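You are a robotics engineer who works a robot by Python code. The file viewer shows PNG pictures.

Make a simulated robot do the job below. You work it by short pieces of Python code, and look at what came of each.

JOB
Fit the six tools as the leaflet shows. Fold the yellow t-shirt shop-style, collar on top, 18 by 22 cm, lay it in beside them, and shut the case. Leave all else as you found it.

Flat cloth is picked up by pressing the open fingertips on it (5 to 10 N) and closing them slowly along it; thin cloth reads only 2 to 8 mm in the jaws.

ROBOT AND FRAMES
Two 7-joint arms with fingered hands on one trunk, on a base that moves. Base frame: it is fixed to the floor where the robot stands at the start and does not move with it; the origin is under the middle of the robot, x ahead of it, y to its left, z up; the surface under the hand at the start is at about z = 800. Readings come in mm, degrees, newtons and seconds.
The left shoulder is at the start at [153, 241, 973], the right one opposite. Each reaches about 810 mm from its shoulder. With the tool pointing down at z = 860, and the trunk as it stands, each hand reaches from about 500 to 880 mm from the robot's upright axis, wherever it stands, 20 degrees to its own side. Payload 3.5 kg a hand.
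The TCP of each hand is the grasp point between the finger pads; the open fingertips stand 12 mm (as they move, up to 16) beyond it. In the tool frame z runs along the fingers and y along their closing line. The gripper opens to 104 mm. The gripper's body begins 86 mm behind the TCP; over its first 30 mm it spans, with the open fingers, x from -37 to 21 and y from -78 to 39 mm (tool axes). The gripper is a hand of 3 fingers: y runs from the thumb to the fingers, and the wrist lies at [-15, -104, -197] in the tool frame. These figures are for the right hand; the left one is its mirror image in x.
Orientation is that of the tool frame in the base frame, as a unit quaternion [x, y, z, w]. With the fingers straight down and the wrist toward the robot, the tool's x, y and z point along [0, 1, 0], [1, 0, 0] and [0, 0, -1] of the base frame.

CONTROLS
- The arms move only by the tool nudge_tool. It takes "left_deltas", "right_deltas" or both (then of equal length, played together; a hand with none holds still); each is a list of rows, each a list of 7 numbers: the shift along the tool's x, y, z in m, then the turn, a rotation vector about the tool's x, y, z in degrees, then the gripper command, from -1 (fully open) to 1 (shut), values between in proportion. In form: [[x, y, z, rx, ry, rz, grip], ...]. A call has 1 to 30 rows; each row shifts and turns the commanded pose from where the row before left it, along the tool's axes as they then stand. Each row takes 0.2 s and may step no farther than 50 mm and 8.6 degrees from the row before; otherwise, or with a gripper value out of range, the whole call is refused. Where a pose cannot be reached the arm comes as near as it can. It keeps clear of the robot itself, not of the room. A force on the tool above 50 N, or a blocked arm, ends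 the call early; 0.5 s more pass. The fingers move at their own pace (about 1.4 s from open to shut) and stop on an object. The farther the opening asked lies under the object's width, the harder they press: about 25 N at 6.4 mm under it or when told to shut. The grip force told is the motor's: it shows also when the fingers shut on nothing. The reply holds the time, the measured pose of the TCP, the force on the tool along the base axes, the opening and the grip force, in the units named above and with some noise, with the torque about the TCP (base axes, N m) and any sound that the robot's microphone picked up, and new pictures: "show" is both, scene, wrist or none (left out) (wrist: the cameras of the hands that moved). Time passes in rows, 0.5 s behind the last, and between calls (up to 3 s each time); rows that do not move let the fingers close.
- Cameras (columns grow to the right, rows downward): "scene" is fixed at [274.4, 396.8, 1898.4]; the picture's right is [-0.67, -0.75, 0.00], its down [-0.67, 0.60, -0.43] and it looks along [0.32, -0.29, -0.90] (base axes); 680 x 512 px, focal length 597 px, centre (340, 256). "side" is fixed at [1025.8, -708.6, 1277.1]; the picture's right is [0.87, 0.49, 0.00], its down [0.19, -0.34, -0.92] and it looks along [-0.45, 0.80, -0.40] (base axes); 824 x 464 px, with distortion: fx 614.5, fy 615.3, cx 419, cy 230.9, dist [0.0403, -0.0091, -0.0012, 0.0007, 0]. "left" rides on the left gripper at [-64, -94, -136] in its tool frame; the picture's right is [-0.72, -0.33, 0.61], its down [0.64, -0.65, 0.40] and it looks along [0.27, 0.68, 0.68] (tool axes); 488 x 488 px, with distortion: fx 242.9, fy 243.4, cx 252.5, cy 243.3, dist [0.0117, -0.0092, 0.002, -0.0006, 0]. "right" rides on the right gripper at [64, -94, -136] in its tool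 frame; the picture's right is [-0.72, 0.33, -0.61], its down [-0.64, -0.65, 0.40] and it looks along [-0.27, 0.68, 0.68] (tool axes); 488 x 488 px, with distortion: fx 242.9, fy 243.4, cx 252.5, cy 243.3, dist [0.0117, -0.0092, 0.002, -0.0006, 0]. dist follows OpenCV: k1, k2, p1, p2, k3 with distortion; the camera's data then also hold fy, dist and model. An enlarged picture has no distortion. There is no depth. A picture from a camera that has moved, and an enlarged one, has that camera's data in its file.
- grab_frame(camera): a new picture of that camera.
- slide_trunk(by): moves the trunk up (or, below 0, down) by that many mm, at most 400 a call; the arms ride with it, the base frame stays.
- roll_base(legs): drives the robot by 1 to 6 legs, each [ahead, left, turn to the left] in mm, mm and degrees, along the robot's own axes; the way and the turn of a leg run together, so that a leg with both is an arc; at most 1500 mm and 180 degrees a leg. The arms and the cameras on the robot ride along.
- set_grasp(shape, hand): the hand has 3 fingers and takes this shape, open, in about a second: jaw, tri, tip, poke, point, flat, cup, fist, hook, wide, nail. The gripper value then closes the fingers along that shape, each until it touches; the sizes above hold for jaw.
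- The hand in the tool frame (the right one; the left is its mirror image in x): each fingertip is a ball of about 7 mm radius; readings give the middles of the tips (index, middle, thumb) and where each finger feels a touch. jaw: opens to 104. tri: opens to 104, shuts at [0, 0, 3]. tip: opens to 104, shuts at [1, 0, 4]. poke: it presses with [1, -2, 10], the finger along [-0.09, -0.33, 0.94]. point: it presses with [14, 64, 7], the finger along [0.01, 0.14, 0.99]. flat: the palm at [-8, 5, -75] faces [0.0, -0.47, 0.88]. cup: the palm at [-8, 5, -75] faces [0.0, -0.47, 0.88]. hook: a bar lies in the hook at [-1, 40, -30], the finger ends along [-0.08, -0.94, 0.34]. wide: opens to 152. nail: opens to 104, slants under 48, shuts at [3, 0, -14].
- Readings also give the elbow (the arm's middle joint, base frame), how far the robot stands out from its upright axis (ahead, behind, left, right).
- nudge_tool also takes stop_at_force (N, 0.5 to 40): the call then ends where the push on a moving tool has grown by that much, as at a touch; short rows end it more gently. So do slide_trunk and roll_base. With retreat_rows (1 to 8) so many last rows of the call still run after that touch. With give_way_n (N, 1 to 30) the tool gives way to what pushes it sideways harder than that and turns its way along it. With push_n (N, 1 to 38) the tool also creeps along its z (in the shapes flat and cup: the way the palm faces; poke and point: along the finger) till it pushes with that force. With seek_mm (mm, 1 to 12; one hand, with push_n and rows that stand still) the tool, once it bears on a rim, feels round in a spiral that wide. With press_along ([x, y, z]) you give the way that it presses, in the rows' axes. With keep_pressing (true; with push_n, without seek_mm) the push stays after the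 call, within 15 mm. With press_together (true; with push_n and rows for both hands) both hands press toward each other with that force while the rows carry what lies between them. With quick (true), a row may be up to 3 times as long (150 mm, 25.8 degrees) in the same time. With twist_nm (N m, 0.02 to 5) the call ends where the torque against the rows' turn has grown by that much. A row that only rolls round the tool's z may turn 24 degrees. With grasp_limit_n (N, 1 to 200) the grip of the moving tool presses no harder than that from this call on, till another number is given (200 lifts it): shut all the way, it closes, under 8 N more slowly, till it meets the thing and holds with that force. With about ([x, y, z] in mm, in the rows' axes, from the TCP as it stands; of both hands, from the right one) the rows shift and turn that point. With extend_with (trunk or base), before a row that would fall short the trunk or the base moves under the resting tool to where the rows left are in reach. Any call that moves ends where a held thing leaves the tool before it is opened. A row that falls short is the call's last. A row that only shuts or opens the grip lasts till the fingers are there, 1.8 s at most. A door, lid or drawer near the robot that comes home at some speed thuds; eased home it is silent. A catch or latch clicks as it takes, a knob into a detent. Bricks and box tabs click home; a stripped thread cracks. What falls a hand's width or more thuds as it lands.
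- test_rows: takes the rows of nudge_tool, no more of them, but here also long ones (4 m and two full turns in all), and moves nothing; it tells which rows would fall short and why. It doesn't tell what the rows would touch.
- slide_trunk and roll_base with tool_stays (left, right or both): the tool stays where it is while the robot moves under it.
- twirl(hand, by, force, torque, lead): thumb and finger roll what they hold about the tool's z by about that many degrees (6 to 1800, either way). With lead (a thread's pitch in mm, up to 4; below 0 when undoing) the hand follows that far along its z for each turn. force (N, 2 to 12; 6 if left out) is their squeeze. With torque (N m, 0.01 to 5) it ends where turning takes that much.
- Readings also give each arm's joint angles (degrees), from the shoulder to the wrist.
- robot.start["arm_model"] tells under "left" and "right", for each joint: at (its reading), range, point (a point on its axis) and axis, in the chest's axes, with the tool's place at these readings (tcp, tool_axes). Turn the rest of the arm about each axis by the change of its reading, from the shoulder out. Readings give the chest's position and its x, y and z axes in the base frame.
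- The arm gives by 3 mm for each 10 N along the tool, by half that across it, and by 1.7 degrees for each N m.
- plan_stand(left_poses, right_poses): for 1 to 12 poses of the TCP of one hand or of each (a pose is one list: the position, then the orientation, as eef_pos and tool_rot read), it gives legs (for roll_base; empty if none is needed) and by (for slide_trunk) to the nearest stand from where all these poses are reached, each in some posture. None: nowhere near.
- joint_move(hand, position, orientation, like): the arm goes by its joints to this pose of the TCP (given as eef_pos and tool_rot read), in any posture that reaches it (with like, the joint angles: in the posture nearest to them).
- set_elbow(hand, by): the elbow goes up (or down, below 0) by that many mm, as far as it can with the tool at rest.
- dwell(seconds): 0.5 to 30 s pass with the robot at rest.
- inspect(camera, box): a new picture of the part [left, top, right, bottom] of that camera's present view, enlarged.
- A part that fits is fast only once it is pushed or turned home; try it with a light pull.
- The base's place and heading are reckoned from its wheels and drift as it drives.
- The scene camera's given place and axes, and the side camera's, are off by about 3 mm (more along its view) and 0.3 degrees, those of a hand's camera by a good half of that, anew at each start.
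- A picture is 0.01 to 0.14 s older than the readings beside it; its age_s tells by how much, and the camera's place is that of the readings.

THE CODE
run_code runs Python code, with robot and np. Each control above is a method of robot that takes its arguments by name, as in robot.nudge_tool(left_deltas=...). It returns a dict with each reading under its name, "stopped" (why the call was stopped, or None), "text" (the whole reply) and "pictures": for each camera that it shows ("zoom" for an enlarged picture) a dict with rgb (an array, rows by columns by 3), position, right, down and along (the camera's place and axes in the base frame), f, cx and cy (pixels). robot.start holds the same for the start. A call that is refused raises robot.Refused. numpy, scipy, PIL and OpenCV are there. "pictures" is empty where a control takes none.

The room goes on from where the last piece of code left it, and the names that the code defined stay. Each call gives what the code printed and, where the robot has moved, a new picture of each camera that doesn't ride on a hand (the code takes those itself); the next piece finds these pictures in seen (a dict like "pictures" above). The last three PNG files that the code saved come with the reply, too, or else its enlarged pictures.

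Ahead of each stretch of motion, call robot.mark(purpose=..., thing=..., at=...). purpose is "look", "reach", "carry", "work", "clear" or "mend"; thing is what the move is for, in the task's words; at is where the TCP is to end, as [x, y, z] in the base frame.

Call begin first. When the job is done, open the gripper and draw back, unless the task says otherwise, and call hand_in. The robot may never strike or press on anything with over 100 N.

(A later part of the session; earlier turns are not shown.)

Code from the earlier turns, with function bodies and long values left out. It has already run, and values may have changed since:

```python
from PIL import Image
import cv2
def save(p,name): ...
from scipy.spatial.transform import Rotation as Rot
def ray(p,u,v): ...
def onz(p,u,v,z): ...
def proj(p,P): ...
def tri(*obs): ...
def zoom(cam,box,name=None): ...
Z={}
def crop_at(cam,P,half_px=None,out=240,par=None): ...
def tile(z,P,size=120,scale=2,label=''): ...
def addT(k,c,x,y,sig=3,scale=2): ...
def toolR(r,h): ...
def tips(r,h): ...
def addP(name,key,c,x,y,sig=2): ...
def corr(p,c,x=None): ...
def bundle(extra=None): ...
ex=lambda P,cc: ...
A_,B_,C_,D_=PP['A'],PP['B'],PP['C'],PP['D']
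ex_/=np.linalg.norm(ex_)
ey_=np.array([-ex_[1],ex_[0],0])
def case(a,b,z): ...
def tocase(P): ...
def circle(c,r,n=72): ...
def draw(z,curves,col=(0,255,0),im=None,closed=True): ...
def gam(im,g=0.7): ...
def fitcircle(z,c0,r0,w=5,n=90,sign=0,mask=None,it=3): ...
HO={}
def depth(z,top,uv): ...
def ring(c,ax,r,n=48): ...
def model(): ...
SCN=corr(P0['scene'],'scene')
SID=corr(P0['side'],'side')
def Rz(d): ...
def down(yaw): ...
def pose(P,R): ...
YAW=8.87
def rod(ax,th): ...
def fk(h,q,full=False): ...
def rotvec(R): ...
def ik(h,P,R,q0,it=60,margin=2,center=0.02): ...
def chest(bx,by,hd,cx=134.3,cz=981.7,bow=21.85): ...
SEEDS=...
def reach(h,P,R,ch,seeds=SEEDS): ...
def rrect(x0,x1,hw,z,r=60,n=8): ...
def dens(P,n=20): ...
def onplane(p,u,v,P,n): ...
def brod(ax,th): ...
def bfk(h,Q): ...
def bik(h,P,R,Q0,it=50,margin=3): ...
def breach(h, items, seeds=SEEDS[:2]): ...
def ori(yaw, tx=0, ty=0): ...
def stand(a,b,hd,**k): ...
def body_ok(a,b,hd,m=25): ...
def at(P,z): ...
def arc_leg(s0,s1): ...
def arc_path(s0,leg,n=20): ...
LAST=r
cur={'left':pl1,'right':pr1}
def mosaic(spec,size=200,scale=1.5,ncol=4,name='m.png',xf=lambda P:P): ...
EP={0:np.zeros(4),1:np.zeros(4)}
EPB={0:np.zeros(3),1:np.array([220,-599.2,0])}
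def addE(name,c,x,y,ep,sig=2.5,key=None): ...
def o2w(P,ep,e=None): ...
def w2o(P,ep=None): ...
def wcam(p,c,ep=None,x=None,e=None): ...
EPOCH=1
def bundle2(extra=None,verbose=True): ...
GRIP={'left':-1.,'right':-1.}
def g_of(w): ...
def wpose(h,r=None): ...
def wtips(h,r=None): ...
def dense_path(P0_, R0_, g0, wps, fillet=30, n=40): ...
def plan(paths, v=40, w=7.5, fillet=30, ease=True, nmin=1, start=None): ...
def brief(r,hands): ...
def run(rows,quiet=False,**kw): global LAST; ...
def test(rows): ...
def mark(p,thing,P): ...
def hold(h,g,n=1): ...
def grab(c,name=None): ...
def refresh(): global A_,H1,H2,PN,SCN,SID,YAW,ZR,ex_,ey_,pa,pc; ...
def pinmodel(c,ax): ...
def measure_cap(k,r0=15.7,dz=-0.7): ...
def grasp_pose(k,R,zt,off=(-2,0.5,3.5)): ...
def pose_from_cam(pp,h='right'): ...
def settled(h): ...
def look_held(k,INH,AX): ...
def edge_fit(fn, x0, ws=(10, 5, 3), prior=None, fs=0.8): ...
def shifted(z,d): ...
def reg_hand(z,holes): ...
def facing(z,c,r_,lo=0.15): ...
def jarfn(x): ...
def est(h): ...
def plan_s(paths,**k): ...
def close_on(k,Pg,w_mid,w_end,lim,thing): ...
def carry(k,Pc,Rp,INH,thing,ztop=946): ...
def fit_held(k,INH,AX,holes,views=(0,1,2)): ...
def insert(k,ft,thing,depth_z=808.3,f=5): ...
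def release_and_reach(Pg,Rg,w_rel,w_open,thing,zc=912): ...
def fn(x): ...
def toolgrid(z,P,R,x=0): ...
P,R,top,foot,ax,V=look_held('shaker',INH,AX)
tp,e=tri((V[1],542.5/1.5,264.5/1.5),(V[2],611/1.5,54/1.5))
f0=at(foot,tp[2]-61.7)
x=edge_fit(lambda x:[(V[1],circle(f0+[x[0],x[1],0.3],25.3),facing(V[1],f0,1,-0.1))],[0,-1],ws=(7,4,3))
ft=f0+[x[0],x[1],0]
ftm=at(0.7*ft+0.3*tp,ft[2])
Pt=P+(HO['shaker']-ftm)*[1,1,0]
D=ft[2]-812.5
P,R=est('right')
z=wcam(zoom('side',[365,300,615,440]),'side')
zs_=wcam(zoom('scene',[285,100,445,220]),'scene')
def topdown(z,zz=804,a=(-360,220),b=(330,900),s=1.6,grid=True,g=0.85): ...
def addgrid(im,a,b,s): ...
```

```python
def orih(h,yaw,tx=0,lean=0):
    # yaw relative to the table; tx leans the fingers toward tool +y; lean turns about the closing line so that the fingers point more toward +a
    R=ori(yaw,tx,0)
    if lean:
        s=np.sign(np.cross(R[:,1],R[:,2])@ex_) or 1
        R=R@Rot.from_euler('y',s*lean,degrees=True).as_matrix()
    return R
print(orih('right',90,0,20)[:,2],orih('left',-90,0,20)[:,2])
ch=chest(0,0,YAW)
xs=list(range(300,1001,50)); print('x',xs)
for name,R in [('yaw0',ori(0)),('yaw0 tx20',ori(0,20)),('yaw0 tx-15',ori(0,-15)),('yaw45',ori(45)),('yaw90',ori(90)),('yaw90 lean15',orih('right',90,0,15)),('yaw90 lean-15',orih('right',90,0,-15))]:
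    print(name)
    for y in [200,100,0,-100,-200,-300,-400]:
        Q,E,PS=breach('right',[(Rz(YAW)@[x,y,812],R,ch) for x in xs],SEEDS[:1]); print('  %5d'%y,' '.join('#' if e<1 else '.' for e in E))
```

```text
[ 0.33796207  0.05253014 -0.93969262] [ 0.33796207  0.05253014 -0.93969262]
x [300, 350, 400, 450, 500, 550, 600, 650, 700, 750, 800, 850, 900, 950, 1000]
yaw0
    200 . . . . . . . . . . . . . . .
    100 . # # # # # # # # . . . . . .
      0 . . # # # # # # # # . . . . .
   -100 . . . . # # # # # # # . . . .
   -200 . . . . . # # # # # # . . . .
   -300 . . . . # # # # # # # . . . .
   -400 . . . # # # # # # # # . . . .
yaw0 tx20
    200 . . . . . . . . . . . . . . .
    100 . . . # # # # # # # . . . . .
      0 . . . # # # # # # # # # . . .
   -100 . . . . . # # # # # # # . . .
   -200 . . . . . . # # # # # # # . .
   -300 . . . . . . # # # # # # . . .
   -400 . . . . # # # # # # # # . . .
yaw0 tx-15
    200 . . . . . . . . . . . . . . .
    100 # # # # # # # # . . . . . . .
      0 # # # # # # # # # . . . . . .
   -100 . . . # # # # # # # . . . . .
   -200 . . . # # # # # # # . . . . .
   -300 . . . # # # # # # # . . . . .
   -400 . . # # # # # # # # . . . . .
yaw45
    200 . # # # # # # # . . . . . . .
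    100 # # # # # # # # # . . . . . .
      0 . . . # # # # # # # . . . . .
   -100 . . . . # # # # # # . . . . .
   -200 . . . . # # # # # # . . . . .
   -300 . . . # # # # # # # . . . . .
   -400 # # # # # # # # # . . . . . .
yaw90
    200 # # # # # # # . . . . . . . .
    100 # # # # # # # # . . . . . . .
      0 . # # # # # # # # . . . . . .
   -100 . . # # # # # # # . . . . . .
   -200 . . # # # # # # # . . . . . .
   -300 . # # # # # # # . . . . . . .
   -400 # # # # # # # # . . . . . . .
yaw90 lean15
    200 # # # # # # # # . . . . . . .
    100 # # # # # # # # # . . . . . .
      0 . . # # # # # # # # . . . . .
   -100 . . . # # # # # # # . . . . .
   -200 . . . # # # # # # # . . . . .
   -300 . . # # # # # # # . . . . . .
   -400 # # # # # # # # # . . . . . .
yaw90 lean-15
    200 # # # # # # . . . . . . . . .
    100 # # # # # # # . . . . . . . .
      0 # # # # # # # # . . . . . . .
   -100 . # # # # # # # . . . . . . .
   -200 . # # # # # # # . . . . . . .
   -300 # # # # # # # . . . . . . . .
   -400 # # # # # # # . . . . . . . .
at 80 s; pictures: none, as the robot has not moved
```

```python
for uv in [(60,217),(180,236),(270,248),(10,220),(0,300),(0,460)]: print(uv,tocase(onz(SID,*uv,0)))
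sc=corr(seen['scene'],'scene'); sd=corr(seen['side'],'side'); lf=wcam(grab('left'),'left')
ims=[topdown(q,0,a=(-1800,400),b=(-900,2200),s=0.2,grid=False) for q in (sc,sd,lf,SID)]
for im in ims:
    for (a,b) in [(-870,610),(-650,630),(-495,-295)]: cv2.circle(im,(int((2200-b)*.2),int((400-a)*.2)),48,(255,0,0),1)
Image.fromarray(np.vstack([np.hstack(ims[:2]),np.hstack(ims[2:])])).save('z0.png')
ch=chest(0,0,YAW)
for yaw in [0,20,35]:
  for x,zz in [(640,812),(600,950),(550,1100),(500,1230),(550,1230),(600,1000),(750,850),(750,812)]:
    txs=list(range(-10,101,10)); Q,E,PS=breach('right',[(Rz(YAW)@[x,-150,zz],ori(yaw,tx),ch) for tx in txs],SEEDS[:1]); print(yaw,(x,zz),[tx for tx,e in zip(txs,E) if e<1])
```

```text
(60, 217) [-2638.1  1711.7     0. ]
(180, 236) [-1863.1  1730.3     0. ]
(270, 248) [-1356.5  1765.1    -0. ]
(10, 220) [-2846.6  1587.9     0. ]
(0, 300) [-2105.2   954.5     0. ]
(0, 460) [-1281.6   316.7     0. ]
0 (640, 812) [-10, 0, 10, 20, 30, 40, 50, 60, 70, 80, 90, 100]
0 (600, 950) [-10, 0, 10, 20, 30, 40, 80, 90, 100]
0 (550, 1100) [-10, 0, 10, 20, 30, 40, 50]
0 (500, 1230) [10, 20, 30, 40, 50, 60, 70]
0 (550, 1230) [0, 10, 20, 30, 40, 50, 60, 70, 80, 90, 100]
0 (600, 1000) [-10, 0, 10, 20, 30, 40, 50, 80, 90, 100]
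0 (750, 850) [-10, 0, 10, 20, 30, 40, 50, 60, 70, 80, 90, 100]
0 (750, 812) [-10, 0, 10, 20, 30, 40, 50, 60, 70, 80, 90, 100]
20 (640, 812) [-10, 0, 10, 20, 30, 40, 50, 60, 70, 80, 90, 100]
20 (600, 950) [-10, 0, 10, 20, 30, 40, 50, 70, 80, 90, 100]
20 (550, 1100) [-10, 0, 10, 20, 30, 40, 50]
20 (500, 1230) [0, 10, 20, 30, 40, 50, 60, 70]
20 (550, 1230) [0, 10, 20, 30, 40, 50, 60, 70, 80, 90, 100]
20 (600, 1000) [-10, 0, 10, 20, 30, 40, 50, 80, 90, 100]
20 (750, 850) [-10, 0, 10, 20, 30, 40, 50, 60, 70, 80, 90, 100]
20 (750, 812) [-10, 0, 10, 20, 30, 40, 50, 60, 70, 80, 90, 100]
35 (640, 812) [-10, 0, 10, 20, 30, 40, 50, 60, 70, 80, 90, 100]
35 (600, 950) [-10, 0, 10, 20, 30, 40, 50, 60, 70, 80, 90, 100]
35 (550, 1100) [-10, 0, 10, 20, 30, 40, 50, 60, 70, 90, 100]
35 (500, 1230) [0, 10, 20, 30, 40, 50, 60, 70, 80, 90]
35 (550, 1230) [0, 10, 20, 30, 40, 50, 60, 70, 80, 90, 100]
35 (600, 1000) [-10, 0, 10, 20, 30, 40, 50, 60, 70, 80, 90, 100]
35 (750, 850) [-10, 0, 10, 20, 30, 40, 50, 60, 70, 80, 90, 100]
35 (750, 812) [-10, 0, 10, 20, 30, 40, 50, 60, 70, 80, 90, 100]
at 80 s; pictures: z0.png
```

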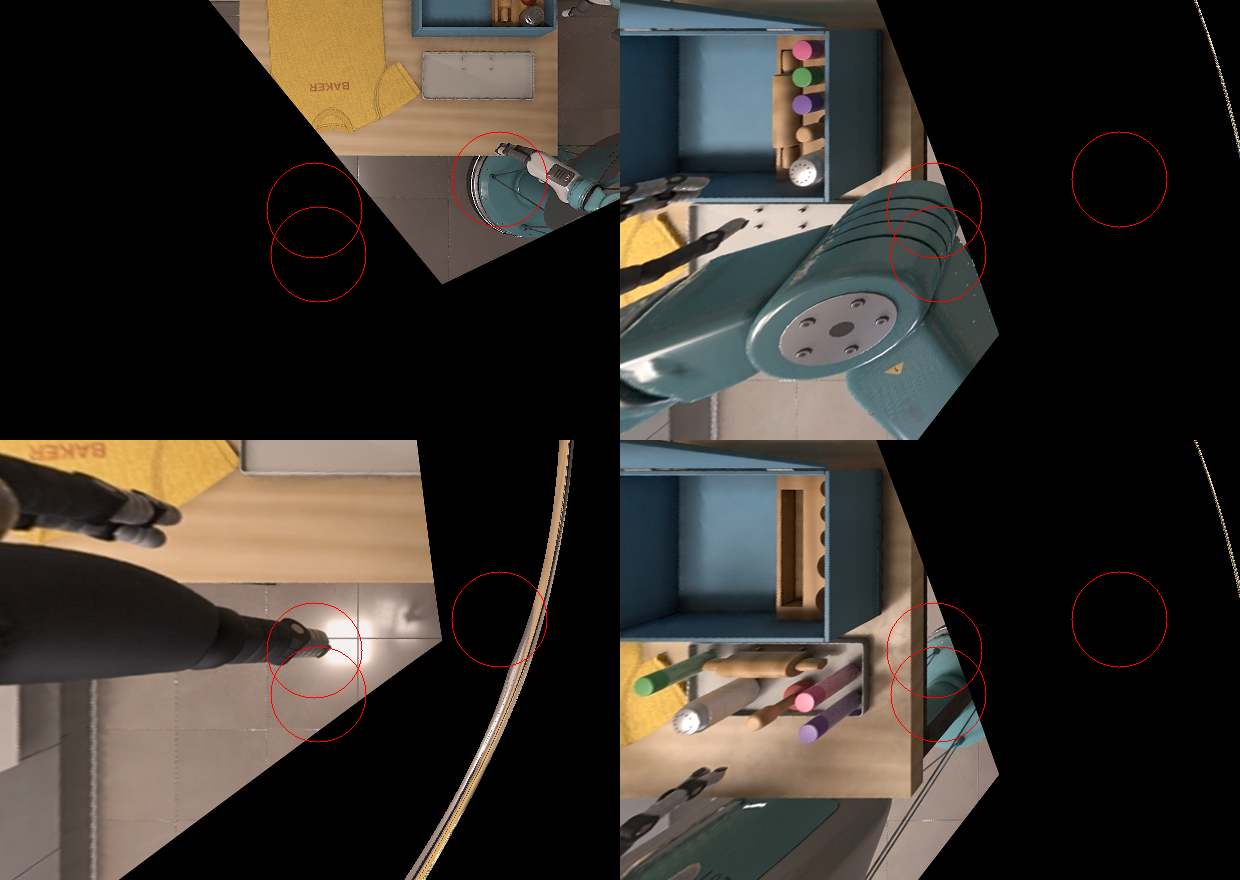

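```python
def my_stand():
    x,y,h=LAST['robot x, y, heading']; P=o2w([x,y,0],EPOCH); return (*tocase(P)[:2],h+EP[EPOCH][3]-YAW)
s0=my_stand(); s1=(-868,600,0)
leg=arc_leg(s0,s1); print(s0,leg,[round(body_ok(*s)) for s in arc_path(s0,leg)]); print(np.array(arc_path(s0,leg,6)).round())
assert min(body_ok(*s) for s in arc_path(s0,leg))>45
Pe=case(-228,360,952)
mark('reach','yellow t-shirt',Pe)
r=robot.roll_base(legs=[leg]); LAST=r; print(r['text'])
pr2=grab('right','r.png'); pl2=grab('left','l.png')
```

```text
(np.float64(-495.5), np.float64(-301.4), np.float64(52.22742469356766)) [64.48842859366496, 1007.8777125416038, -52.22742469356766] [76, 72, 73, 80, 87, 97, 118, 145, 171, 195, 217, 237, 256, 272, 286, 298, 308, 316, 321, 324]
[[-496. -301.   52.]
 [-634. -155.   42.]
 [-744.   15.   31.]
 [-821.  201.   21.]
 [-863.  398.   10.]
 [-868.  600.    0.]]
time: 85.0
left_eef_pos: [143.1, 471.4, 1020.3]
left_tool_rot: [0.649, 0.76, 0.0, 0.001]
left_ft_force: [-0.6, -0.8, 0.5]
left_torque: [0.02, 0.0, 0.01]
left_width: 104.0
left_gripper_force: 0.1
left_shape: jaw
left_fingertips: [[-6.0, 58.0, 3.6], [11.4, 58.4, 3.5], [-0.8, -58.4, 2.0]]
left_joint angles: [132.2, 43.7, -56.1, 124.0, 92.3, -115.0, 77.3]
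left_elbow: [4.3, 707.8, 1071.3]
right_eef_pos: [345.2, 112.8, 950.2]
right_tool_rot: [0.661, 0.751, 0.003, 0.001]
right_ft_force: [0.0, -0.5, 0.0]
right_torque: [-0.02, 0.01, -0.02]
right_width: 56.3
right_gripper_force: 0.1
right_shape: jaw
right_fingertips: [[6.1, 35.5, 3.7], [-11.3, 34.6, 3.7], [-0.2, -35.5, 2.4]]
right_joint angles: [132.9, 47.7, -83.8, 106.8, 77.6, -88.4, 60.0]
right_elbow: [133.1, -160.3, 1056.7]
trunk travel left (down, up): [-77.0, 677.0]
robot x, y, heading: [-289.3, 225.9, 8.6]
stands out: [677.0, 240.0, 504.0, 511.0]
chest position: [-157.3, 245.7, 981.8]
chest axes: [[0.9179, 0.1431, -0.37], [-0.154, 0.9881, 0.0002], [0.3656, 0.0568, 0.929]]
cut short: leg 1
at 85 s; pictures: scene, side, r.png, l.png
```

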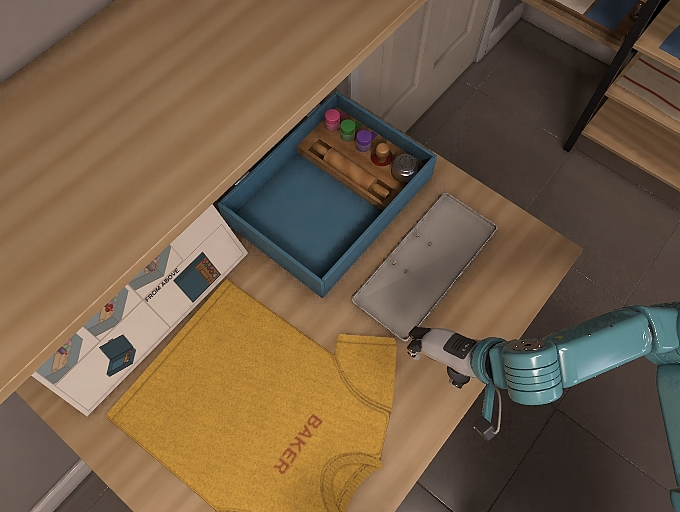

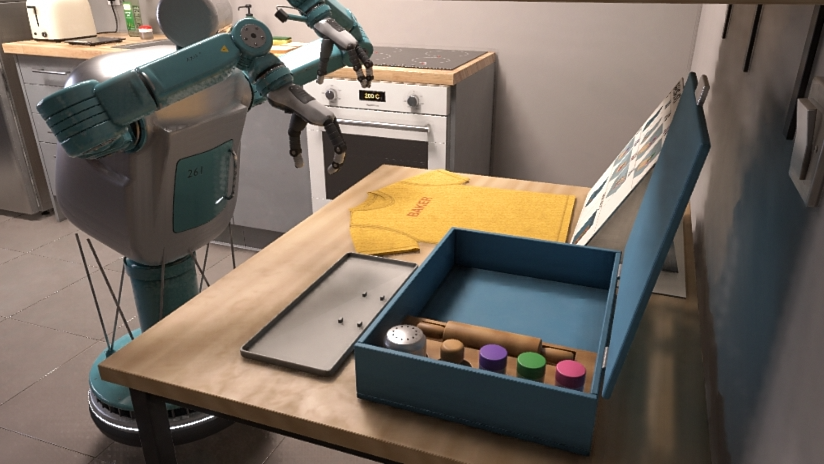

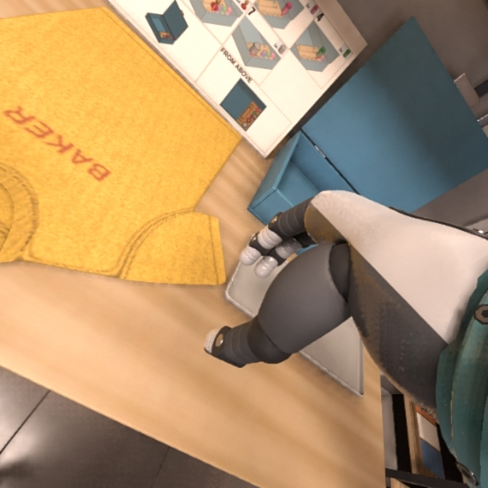

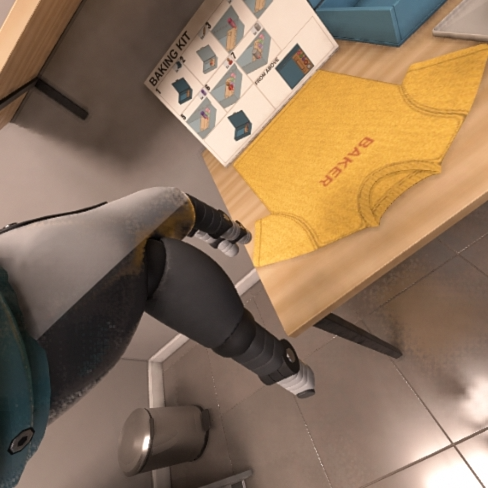

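```python
SCN=corr(seen['scene'],'scene'); SID=corr(seen['side'],'side')
def seg(P,Q,n=30): return np.linspace(P,Q,n)
def inner(n=30): m=np.ones(n,bool); m[[0,-1]]=False; return m
ZT=800.5
x=edge_fit(lambda x:[(SCN,seg(case(x[0],-30,ZT),case(x[0],560,ZT)),inner()),(SCN,seg(case(-20,x[1],ZT),case(300,x[1],ZT)),inner()),(SID,seg(case(x[0],20,ZT),case(x[0],800,ZT)),inner()),(SID,seg(case(-330,x[1],ZT),case(150,x[1],ZT)),inner())],[-341,865],ws=(4,2,2)); print(x)
AE,BE=x
print('leaflet',tocase(onz(SCN,248,254,801)),tocase(onz(SCN,87,416,801)))
def static_lines():
    return [seg(case(AE,100,ZT),case(AE,850,ZT)),seg(case(-330,BE,ZT),case(-220,BE,ZT)),seg(case(0,BE,ZT),case(170,BE,ZT)),seg(case(0,368,800.8),case(150,368,800.8)),seg(case(0.3,200,873),case(0.3,362,873)),seg(case(10,360.3,873.3),case(255,360.3,873.3)),seg(case(181,400,802),case(182,805,802))]
EP[2]=EP[1].copy(); EPB[2]=np.array([*LAST['robot x, y, heading'][:2],0.]); EP[2][:3]=o2w(EPB[2],1)-EPB[2]; EPOCH=2
def show_reg():
    for i,h in enumerate(['right','left']):
        q=wcam(cur[h],h); im=draw(q,static_lines(),im=q['rgb'].copy(),closed=False); Image.fromarray(cv2.resize(im,None,fx=2,fy=2,interpolation=cv2.INTER_CUBIC)).save(f'z{i}.png')
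show_reg()
```

```text
[-341.88191263  866.10599473]
leaflet [179.1 391.5 801. ] [181.7 811.6 801. ]
at 85 s; pictures: z0.png, z1.png
```

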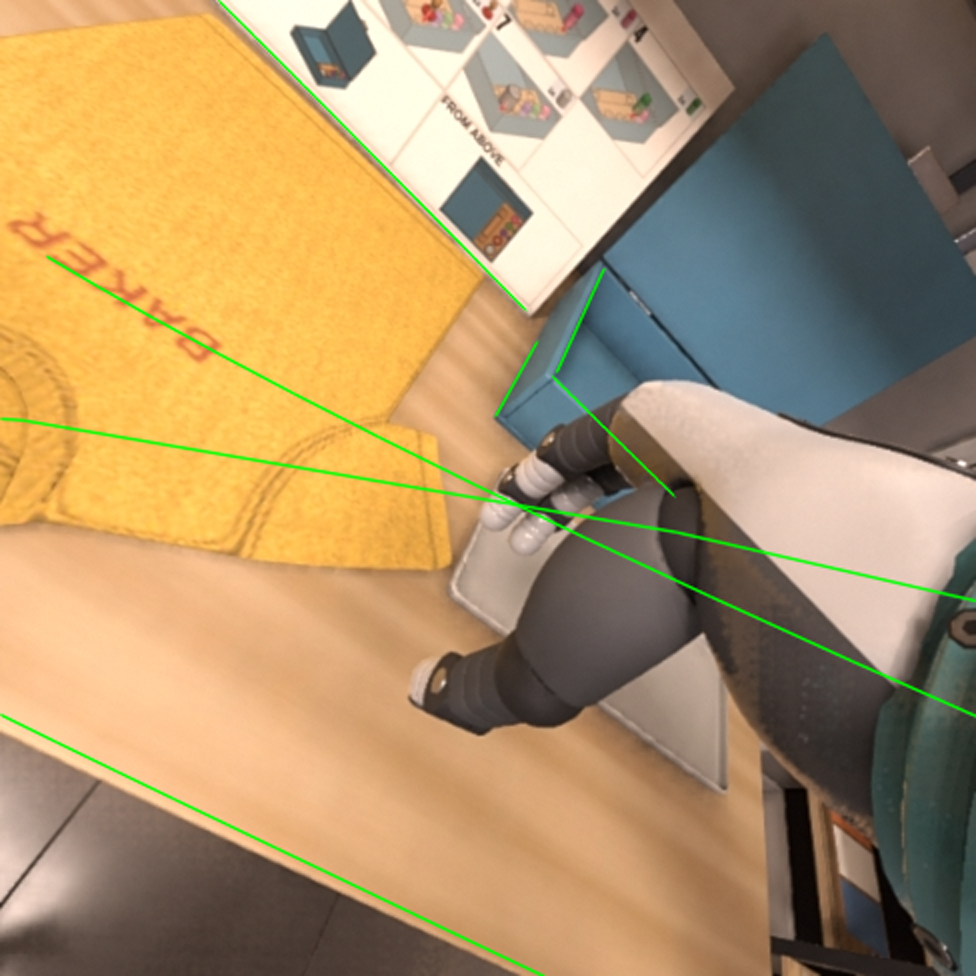

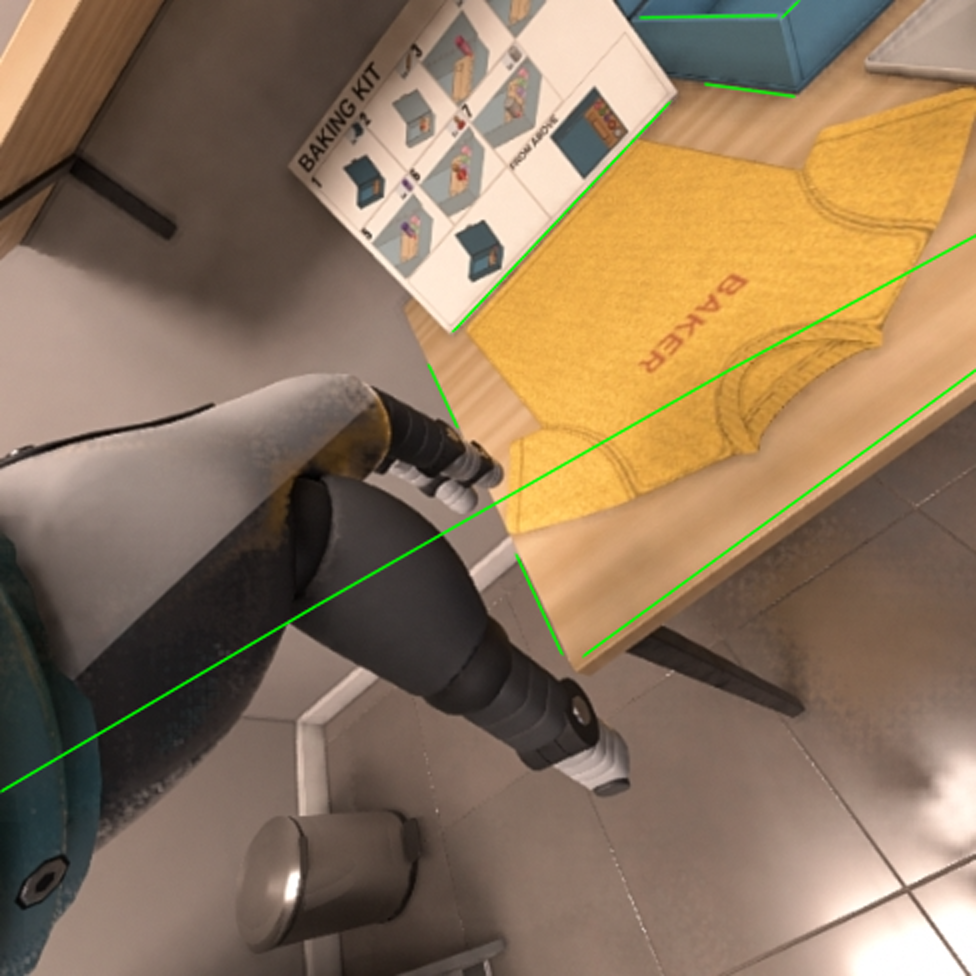

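```python
def proj(p,P):
    P=np.atleast_2d(np.array(P,float))-np.array(p['position'])
    X=P@np.array(p['right']);Y=P@np.array(p['down']);Z_=np.maximum(P@np.array(p['along']),1e-3)
    x=np.clip(X/Z_,-30,30);y=np.clip(Y/Z_,-30,30)
    if 'dist' in p and p['dist'] is not None:
        k1,k2,p1,p2,k3=p['dist']; r2=np.minimum(x*x+y*y,2.6); k=1+k1*r2+k2*r2*r2+k3*r2**3; xc,yc=np.clip(x,-1.6,1.6),np.clip(y,-1.6,1.6)
        x,y=x*k+2*p1*xc*yc+p2*(r2+2*xc*xc), y*k+p1*(r2+2*yc*yc)+2*p2*xc*yc
    return np.stack([p['cx']+p['f']*x,p['cy']+p.get('fy',p['f'])*y],1)
def handmask(h,q):
    # True where the hand does not cover the picture
    u=q[:,0] if h=='right' else 505-q[:,0]; v=q[:,1]
    poly=np.array([(180,400),(200,320),(235,235),(310,180),(520,225),(520,520),(400,520),(340,340),(230,405)],np.float32)
    return np.array([cv2.pointPolygonTest(poly,(float(a),float(b)),False)<0 for a,b in zip(u,v)])
def register(lines,ws=(5,3,2)):
    raw={h:cur[h] for h in ['right','left']}; e0=EP[EPOCH].copy()
    ms={(h,i):inner(len(L))&handmask(h,proj(wcam(raw[h],h),L)) for h in raw for i,L in enumerate(lines)}
    def fn(x):
        out=[]
        for h in raw:
            q=wcam(raw[h],h,e=e0+[x[0],x[1],0,x[2]/10]); out+=[(q,L,ms[h,i]) for i,L in enumerate(lines)]
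        return out
    x=edge_fit(fn,[0,0,0],ws=ws,prior=[10,10,5],fs=0.5); EP[EPOCH]=e0+[x[0],x[1],0,x[2]/10]; print('epoch',EPOCH,EP[EPOCH].round(2),'change',x.round(1))
def static_lines():
    return [seg(case(AE,100,ZT-28),case(AE,850,ZT-28),60)]*0+[seg(case(-330,BE,ZT),case(-220,BE,ZT)),seg(case(0,BE,ZT),case(170,BE,ZT)),seg(case(2,368.3,800.8),case(150,368.3,800.8)),seg(case(-0.2,200,800.8),case(-0.2,362,800.8)),seg(case(180,400,801.5),case(181.5,805,801.5)),seg(case(AE,100,ZT),case(AE,850,ZT),60)]
register(static_lines()); show_reg()
Image.fromarray(np.hstack([topdown(wcam(cur['left'],'left'),805,s=1.1),topdown(wcam(cur['right'],'right'),805,s=1.1)])).save('z2.png')
```

```text
epoch 2 [10.96  7.3   0.56 -0.44] change [ 4.7  7.1 -3. ]
at 85 s; pictures: z0.png, z1.png, z2.png
```

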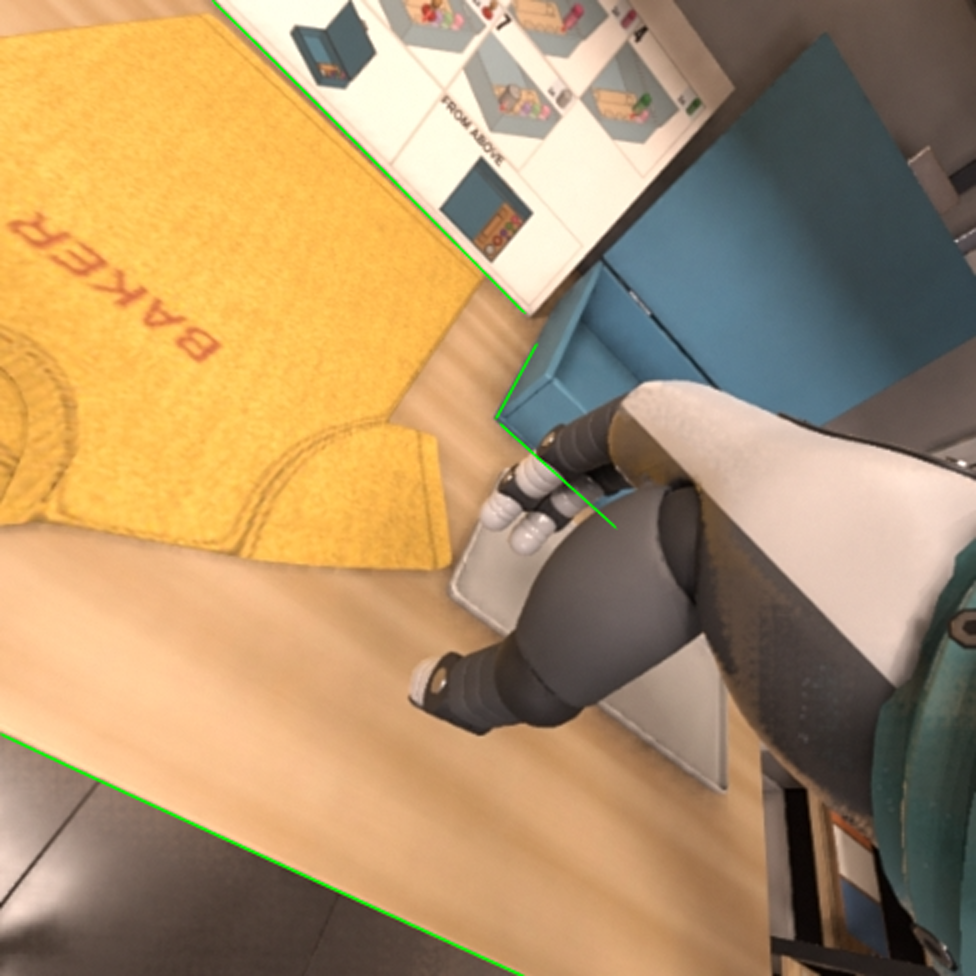

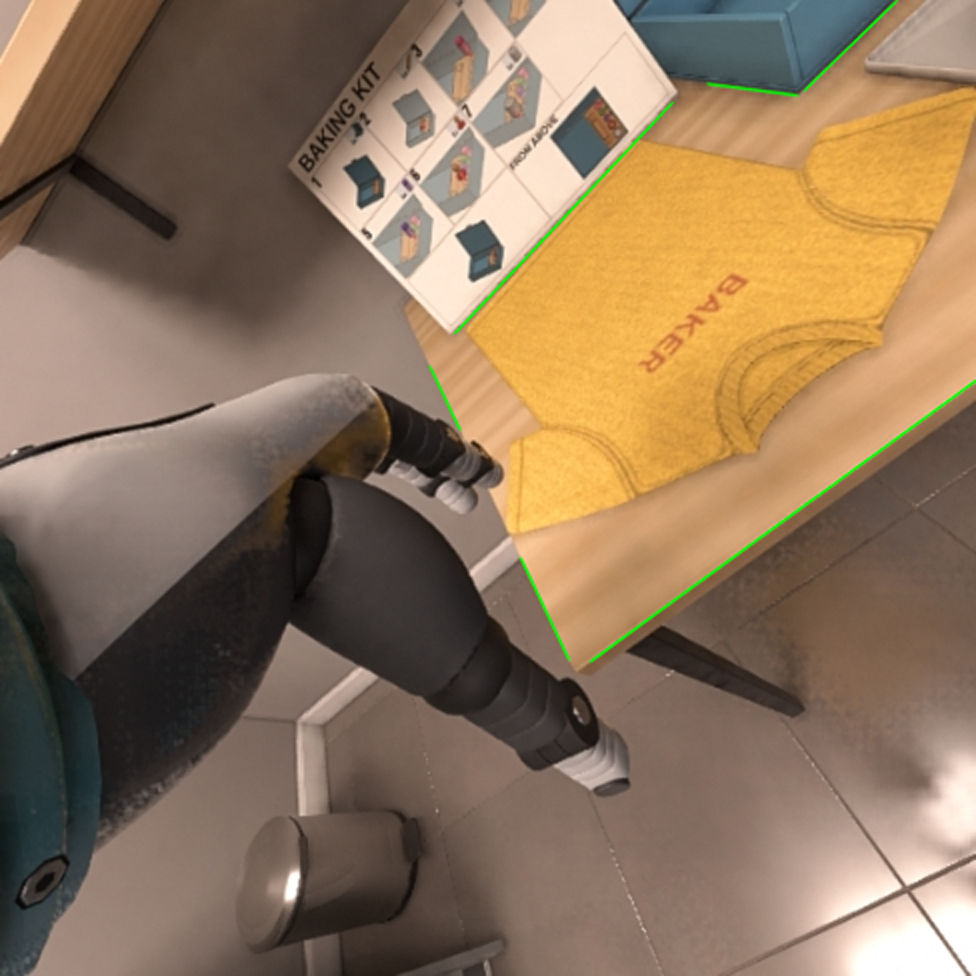

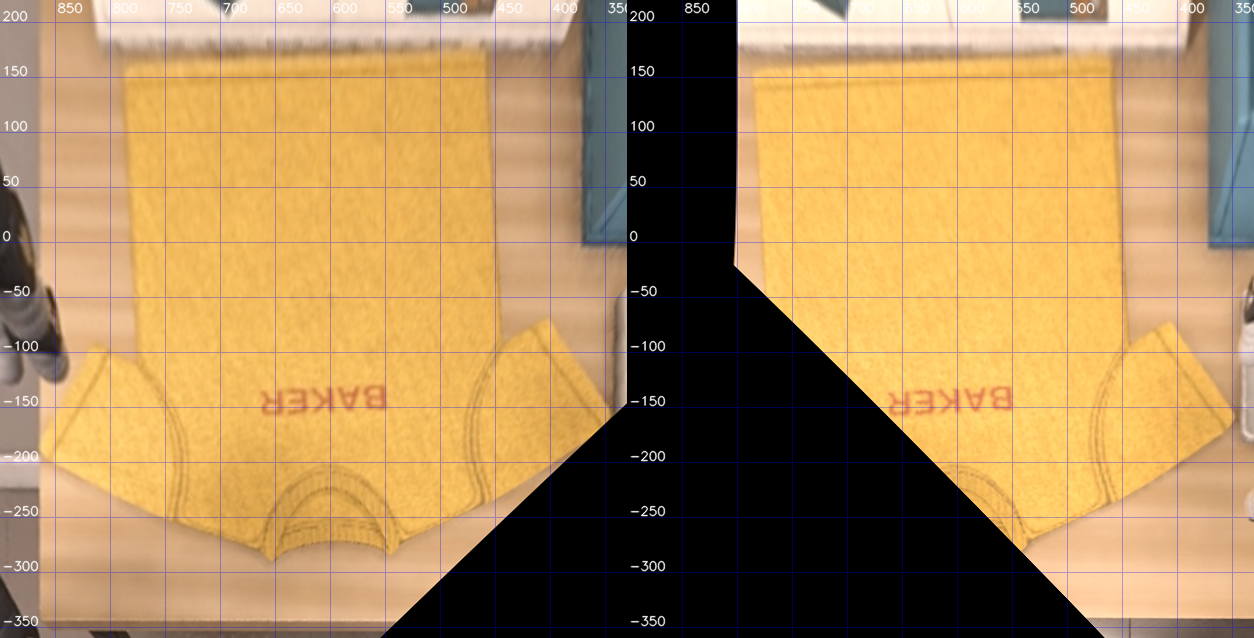

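```python
GR={'right':case(-197,453,824),'left':case(-213,753,824)}
paths={h:[(at(GR[h],880),ori(3),g_of(44)),(GR[h],None,None)] for h in GR}
rows=plan_s(paths,v=40,fillet=30); t=test(rows)
assert 'every row' in t['text']
mark('reach','yellow t-shirt',GR['right'])
r=run(rows)
grab('right','r.png');grab('left','l.png');
```

```text
test 9 rows: every row is in reach
left fingertips at the last pose, as now bent (base frame): [[387.0, 489.0, 820.0], [384.0, 506.0, 819.0], [271.0, 470.0, 821.0]]
right fingertips at the last pose, as now bent (base frame): [[425.0, 202.0, 820.0], [428.0, 185.0, 820.0], [357.0, 181.0, 821.0]]
rows 9
right W [403.1 190.6 824.1] case [-197.7  452.9  824.1] yaw 2.8 z [ 0.002  0.004 -1.   ] F [0.5, 0.8, 0.1] T [0.01, 0.01, -0.02] w 44.8 gf 0.1 
   tips [[5.9, 29.6, 4.4], [-11.6, 29.1, 3.4], [0.4, -30.2, 3.4]] q [118.4, 36.3, -90.9, 98.3, 63.4, -73.7, 63.0] elb [-458.2  202.5 1006.4]
left W [342.3 484.7 823.8] case [-212.5  752.8  823.8] yaw 2.9 z [-0.001  0.001 -1.   ] F [-0.2, -0.6, -0.1] T [0.01, 0.01, 0.0] w 40.3 gf 0.1 
   tips [[-5.8, 26.9, 3.7], [11.3, 27.8, 4.3], [0.3, -26.9, 2.8]] q [113.6, 38.6, -84.3, 103.7, 58.8, -82.8, 68.9] elb [-458.5 1003.3  985.5]
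  t 87.3 stopped: None ["left joints allow a turn about the tool's z of: [130.0, -120.0]", "right joints allow a turn about the tool's z of: [110.0, -110.0]"]
at 87 s; pictures: scene, side, r.png, l.png
```

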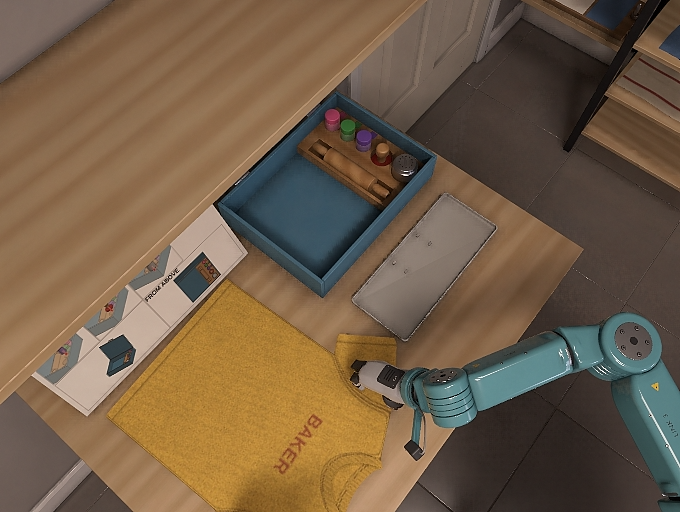

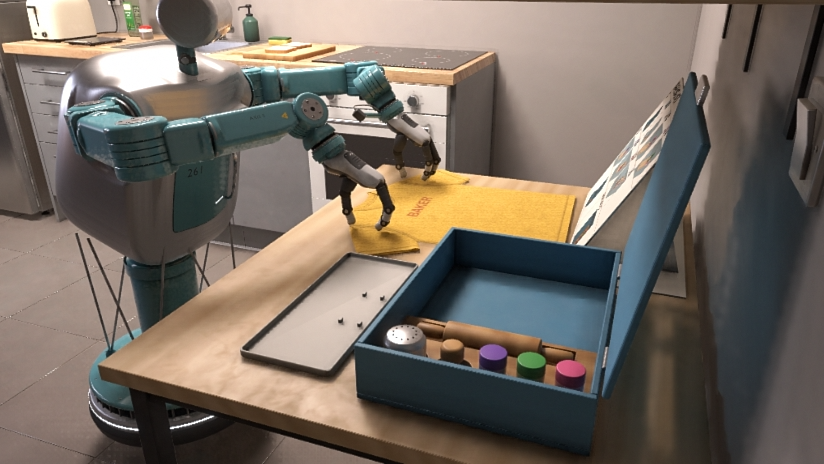

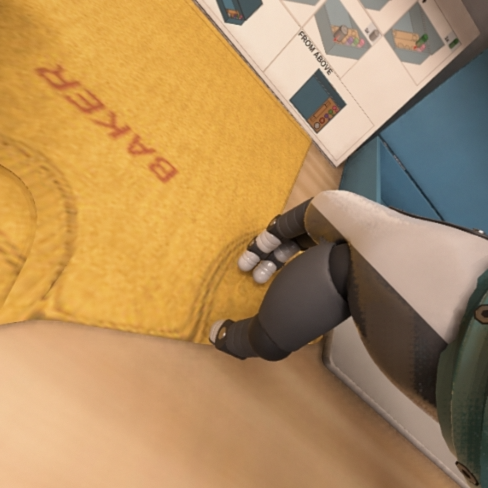

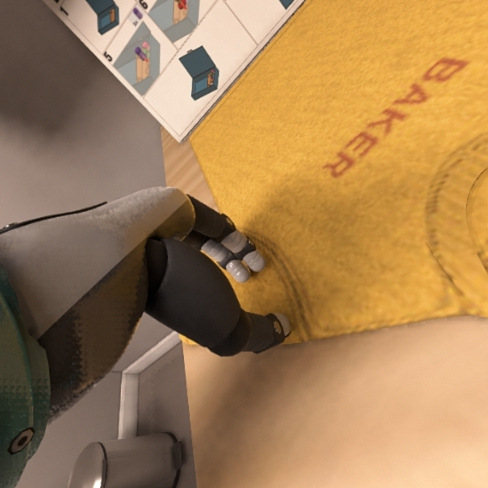

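```python
def press_rows(hs,n=6): return {h+'_deltas':[[0,0,0,0,0,0,GRIP[h]]]*n for h in hs}
def close_rows(hs,n=9,tail=2): return {h+'_deltas':[[0,0,0,0,0,0,float(g)] for g in list(np.linspace(GRIP[h],1,n+1)[1:])+[1]*tail] for h in hs}
HB=['right','left']
mark('reach','yellow t-shirt',at(GR['right'],813))
r=run(press_rows(HB,7),push_n=7,grasp_limit_n=200)
r=run(close_rows(HB),push_n=7)
zoom('right',[140,190,340,390],'z0.png');zoom('left',[150,190,350,390],'z1.png');zoom('side',[310,130,490,260],'z2.png');
```

```text
rows 7
right W [403.9 191.6 814.4] case [-196.7  453.7  814.4] yaw 2.9 z [ 0.008 -0.    -1.   ] F [1.2, 0.6, 9.0] T [-0.03, -0.12, 0.03] w 44.5 gf 0.1 
   tips [[5.9, 29.6, 4.4], [-11.6, 29.1, 3.4], [0.4, -30.2, 3.4]] q [117.1, 36.2, -91.3, 98.5, 61.6, -72.9, 63.8] elb [-457.9  203.  1000.7]
left W [341.4 485.2 813.6] case [-213.3  753.4  813.6] yaw 2.9 z [ 0.008 -0.    -1.   ] F [0.6, 0.7, 8.2] T [0.01, -0.17, -0.03] w 42.9 gf 0.1 
   tips [[-6.2, 28.8, 4.1], [10.6, 28.8, 4.0], [0.9, -29.5, 2.1]] q [112.2, 38.8, -84.6, 104.1, 57.0, -81.8, 69.6] elb [-459.2 1003.6  979.1]
  t 89.3 stopped: None ['left_mean force: [0.17, -0.02, 3.69]', 'right_mean force: [0.19, 0.03, 3.72]', "left joints allow a turn about the tool's z of: [130.0, -120.0]", "right joints allow a turn about the tool's z of: [110.0, -110.0]"]
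rows 11
right W [403.4 191.1 814.1] case [-197.3  453.3  814.1] yaw 2.9 z [ 0.007 -0.002 -1.   ] F [0.8, -1.0, 6.0] T [-0.01, -0.07, 0.0] w 7.8 gf 24.9 
   tips [[9.2, 9.3, 3.6], [-9.8, 9.7, 3.0], [2.8, -4.0, -0.3]] q [116.9, 36.4, -91.0, 98.7, 61.5, -73.1, 63.8] elb [-458.9  200.8 1001. ]
left W [342.  485.7 812.5] case [-212.7  753.8  812.5] yaw 3.1 z [ 0.008 -0.    -1.   ] F [0.5, 1.9, 7.5] T [0.02, -0.09, 0.03] w 7.3 gf 25.2 
   tips [[-9.6, 10.2, 3.8], [11.1, 7.9, 1.7], [-3.0, -3.1, 0.5]] q [112.1, 39.0, -84.5, 104.2, 57.0, -81.8, 69.6] elb [-460.4 1005.1  981.9]
  t 93.7 stopped: None ['left_mean force: [0.16, 0.02, 6.62]', 'right_mean force: [0.49, -0.15, 6.65]', "left joints allow a turn about the tool's z of: [130.0, -120.0]", "right joints allow a turn about the tool's z of: [110.0, -110.0]"]
at 94 s; pictures: scene, side, z0.png, z1.png, z2.png
```

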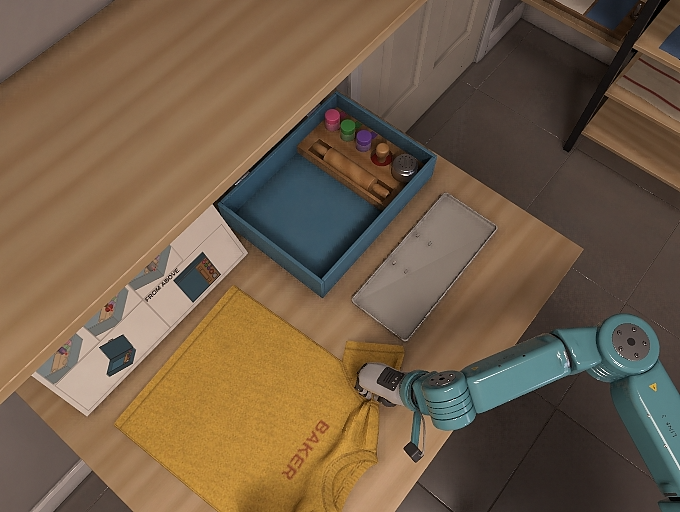

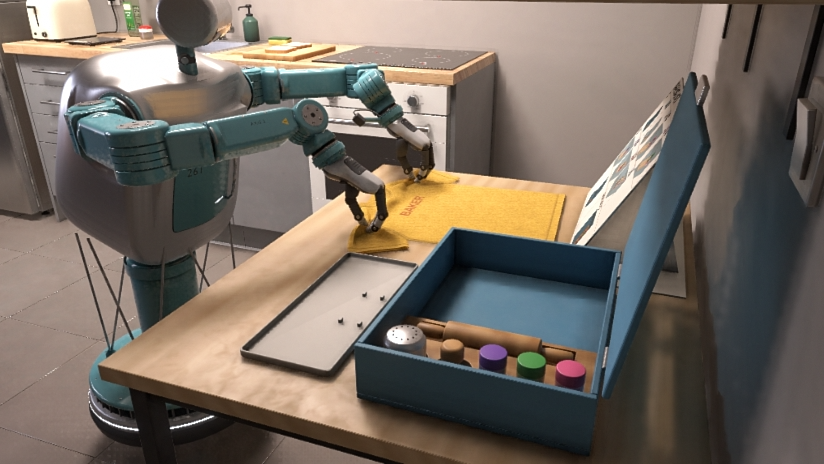

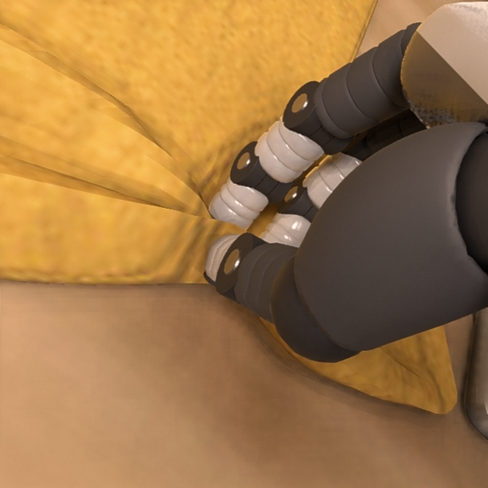

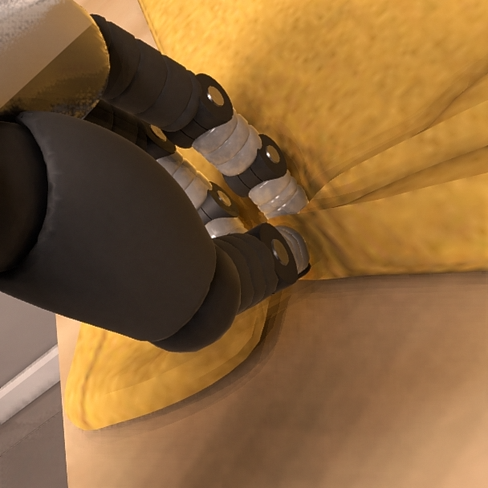

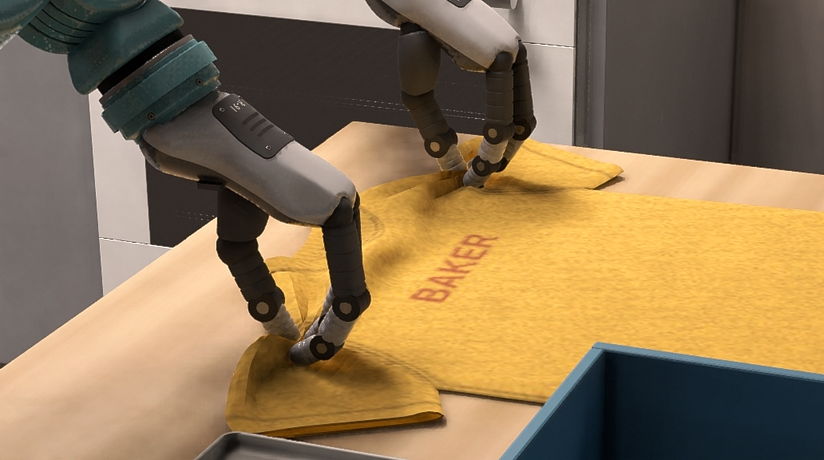

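```python
print(my_stand())
b0=634
P_={h:tocase(est(h)[0]) for h in HB}
def pair(a,z,half=151,bc=None): 
    bc=b0 if bc is None else bc
    return {'right':case(a,bc-half,z),'left':case(a,bc+half,z)}
W1={h:case(P_[h][0]-8,P_[h][1],900) for h in HB}; W2=pair(-270,1060,151,618); W3=pair(-372,1225)
paths={h:[(W1[h],ori(3,3),None),(W2[h],ori(1,18),None),(W3[h],ori(0,35),None)] for h in HB}
rows=plan(paths,v=28,fillet=60,start={h:(est(h)[0]-[0,0,2],ori(3)) for h in HB}); t=test(rows)
assert 'every row' in t['text']
mark('work','yellow t-shirt',W3['right'])
r=run(rows)
grab('right','r.png');grab('left','l.png');zoom('side',[180,0,560,300],'z2.png');
```

```text
(np.float64(-864.5), np.float64(600.0), np.float64(-0.6731466040224436))
test 18 rows: every row is in reach
left fingertips at the last pose, as now bent (base frame): [[180.0, 479.0, 1225.0], [172.0, 499.0, 1223.0], [166.0, 484.0, 1220.0]]
right fingertips at the last pose, as now bent (base frame): [[223.0, 201.0, 1225.0], [226.0, 182.0, 1225.0], [211.0, 193.0, 1219.0]]
rows 18
right W [ 225.6  193.7 1222.7] case [-372.5  483.3 1222.7] yaw 0.1 z [ 0.576 -0.    -0.817] F [0.1, 0.3, -0.1] T [0.01, 0.01, 0.02] w 6.1 gf 24.5 
   tips [[1.0, 10.7, 4.1], [-11.1, 9.0, 2.8], [-0.5, -4.2, -0.9]] q [161.8, 31.2, -67.8, 106.8, 74.6, -104.5, 69.7] elb [-549.8  222.  1187.7]
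left W [ 180.8  491.7 1223.7] case [-371.1  784.6 1223.7] yaw -0.0 z [ 0.575  0.001 -0.818] F [0.4, 0.1, 0.1] T [-0.02, -0.01, 0.0] w 3.3 gf 25.0 
   tips [[-4.6, 11.7, 4.3], [10.0, 4.9, 1.6], [-2.2, -2.5, 0.9]] q [155.9, 41.5, -59.3, 110.3, 73.7, -107.5, 60.8] elb [-544.1 1019.  1154.4]
  t 98.2 stopped: None ["left joints allow a turn about the tool's z of: [130.0, -30.0]", "right joints allow a turn about the tool's z of: [30.0, -140.0]"]
at 100 s; pictures: scene, side, r.png, l.png, z2.png
```

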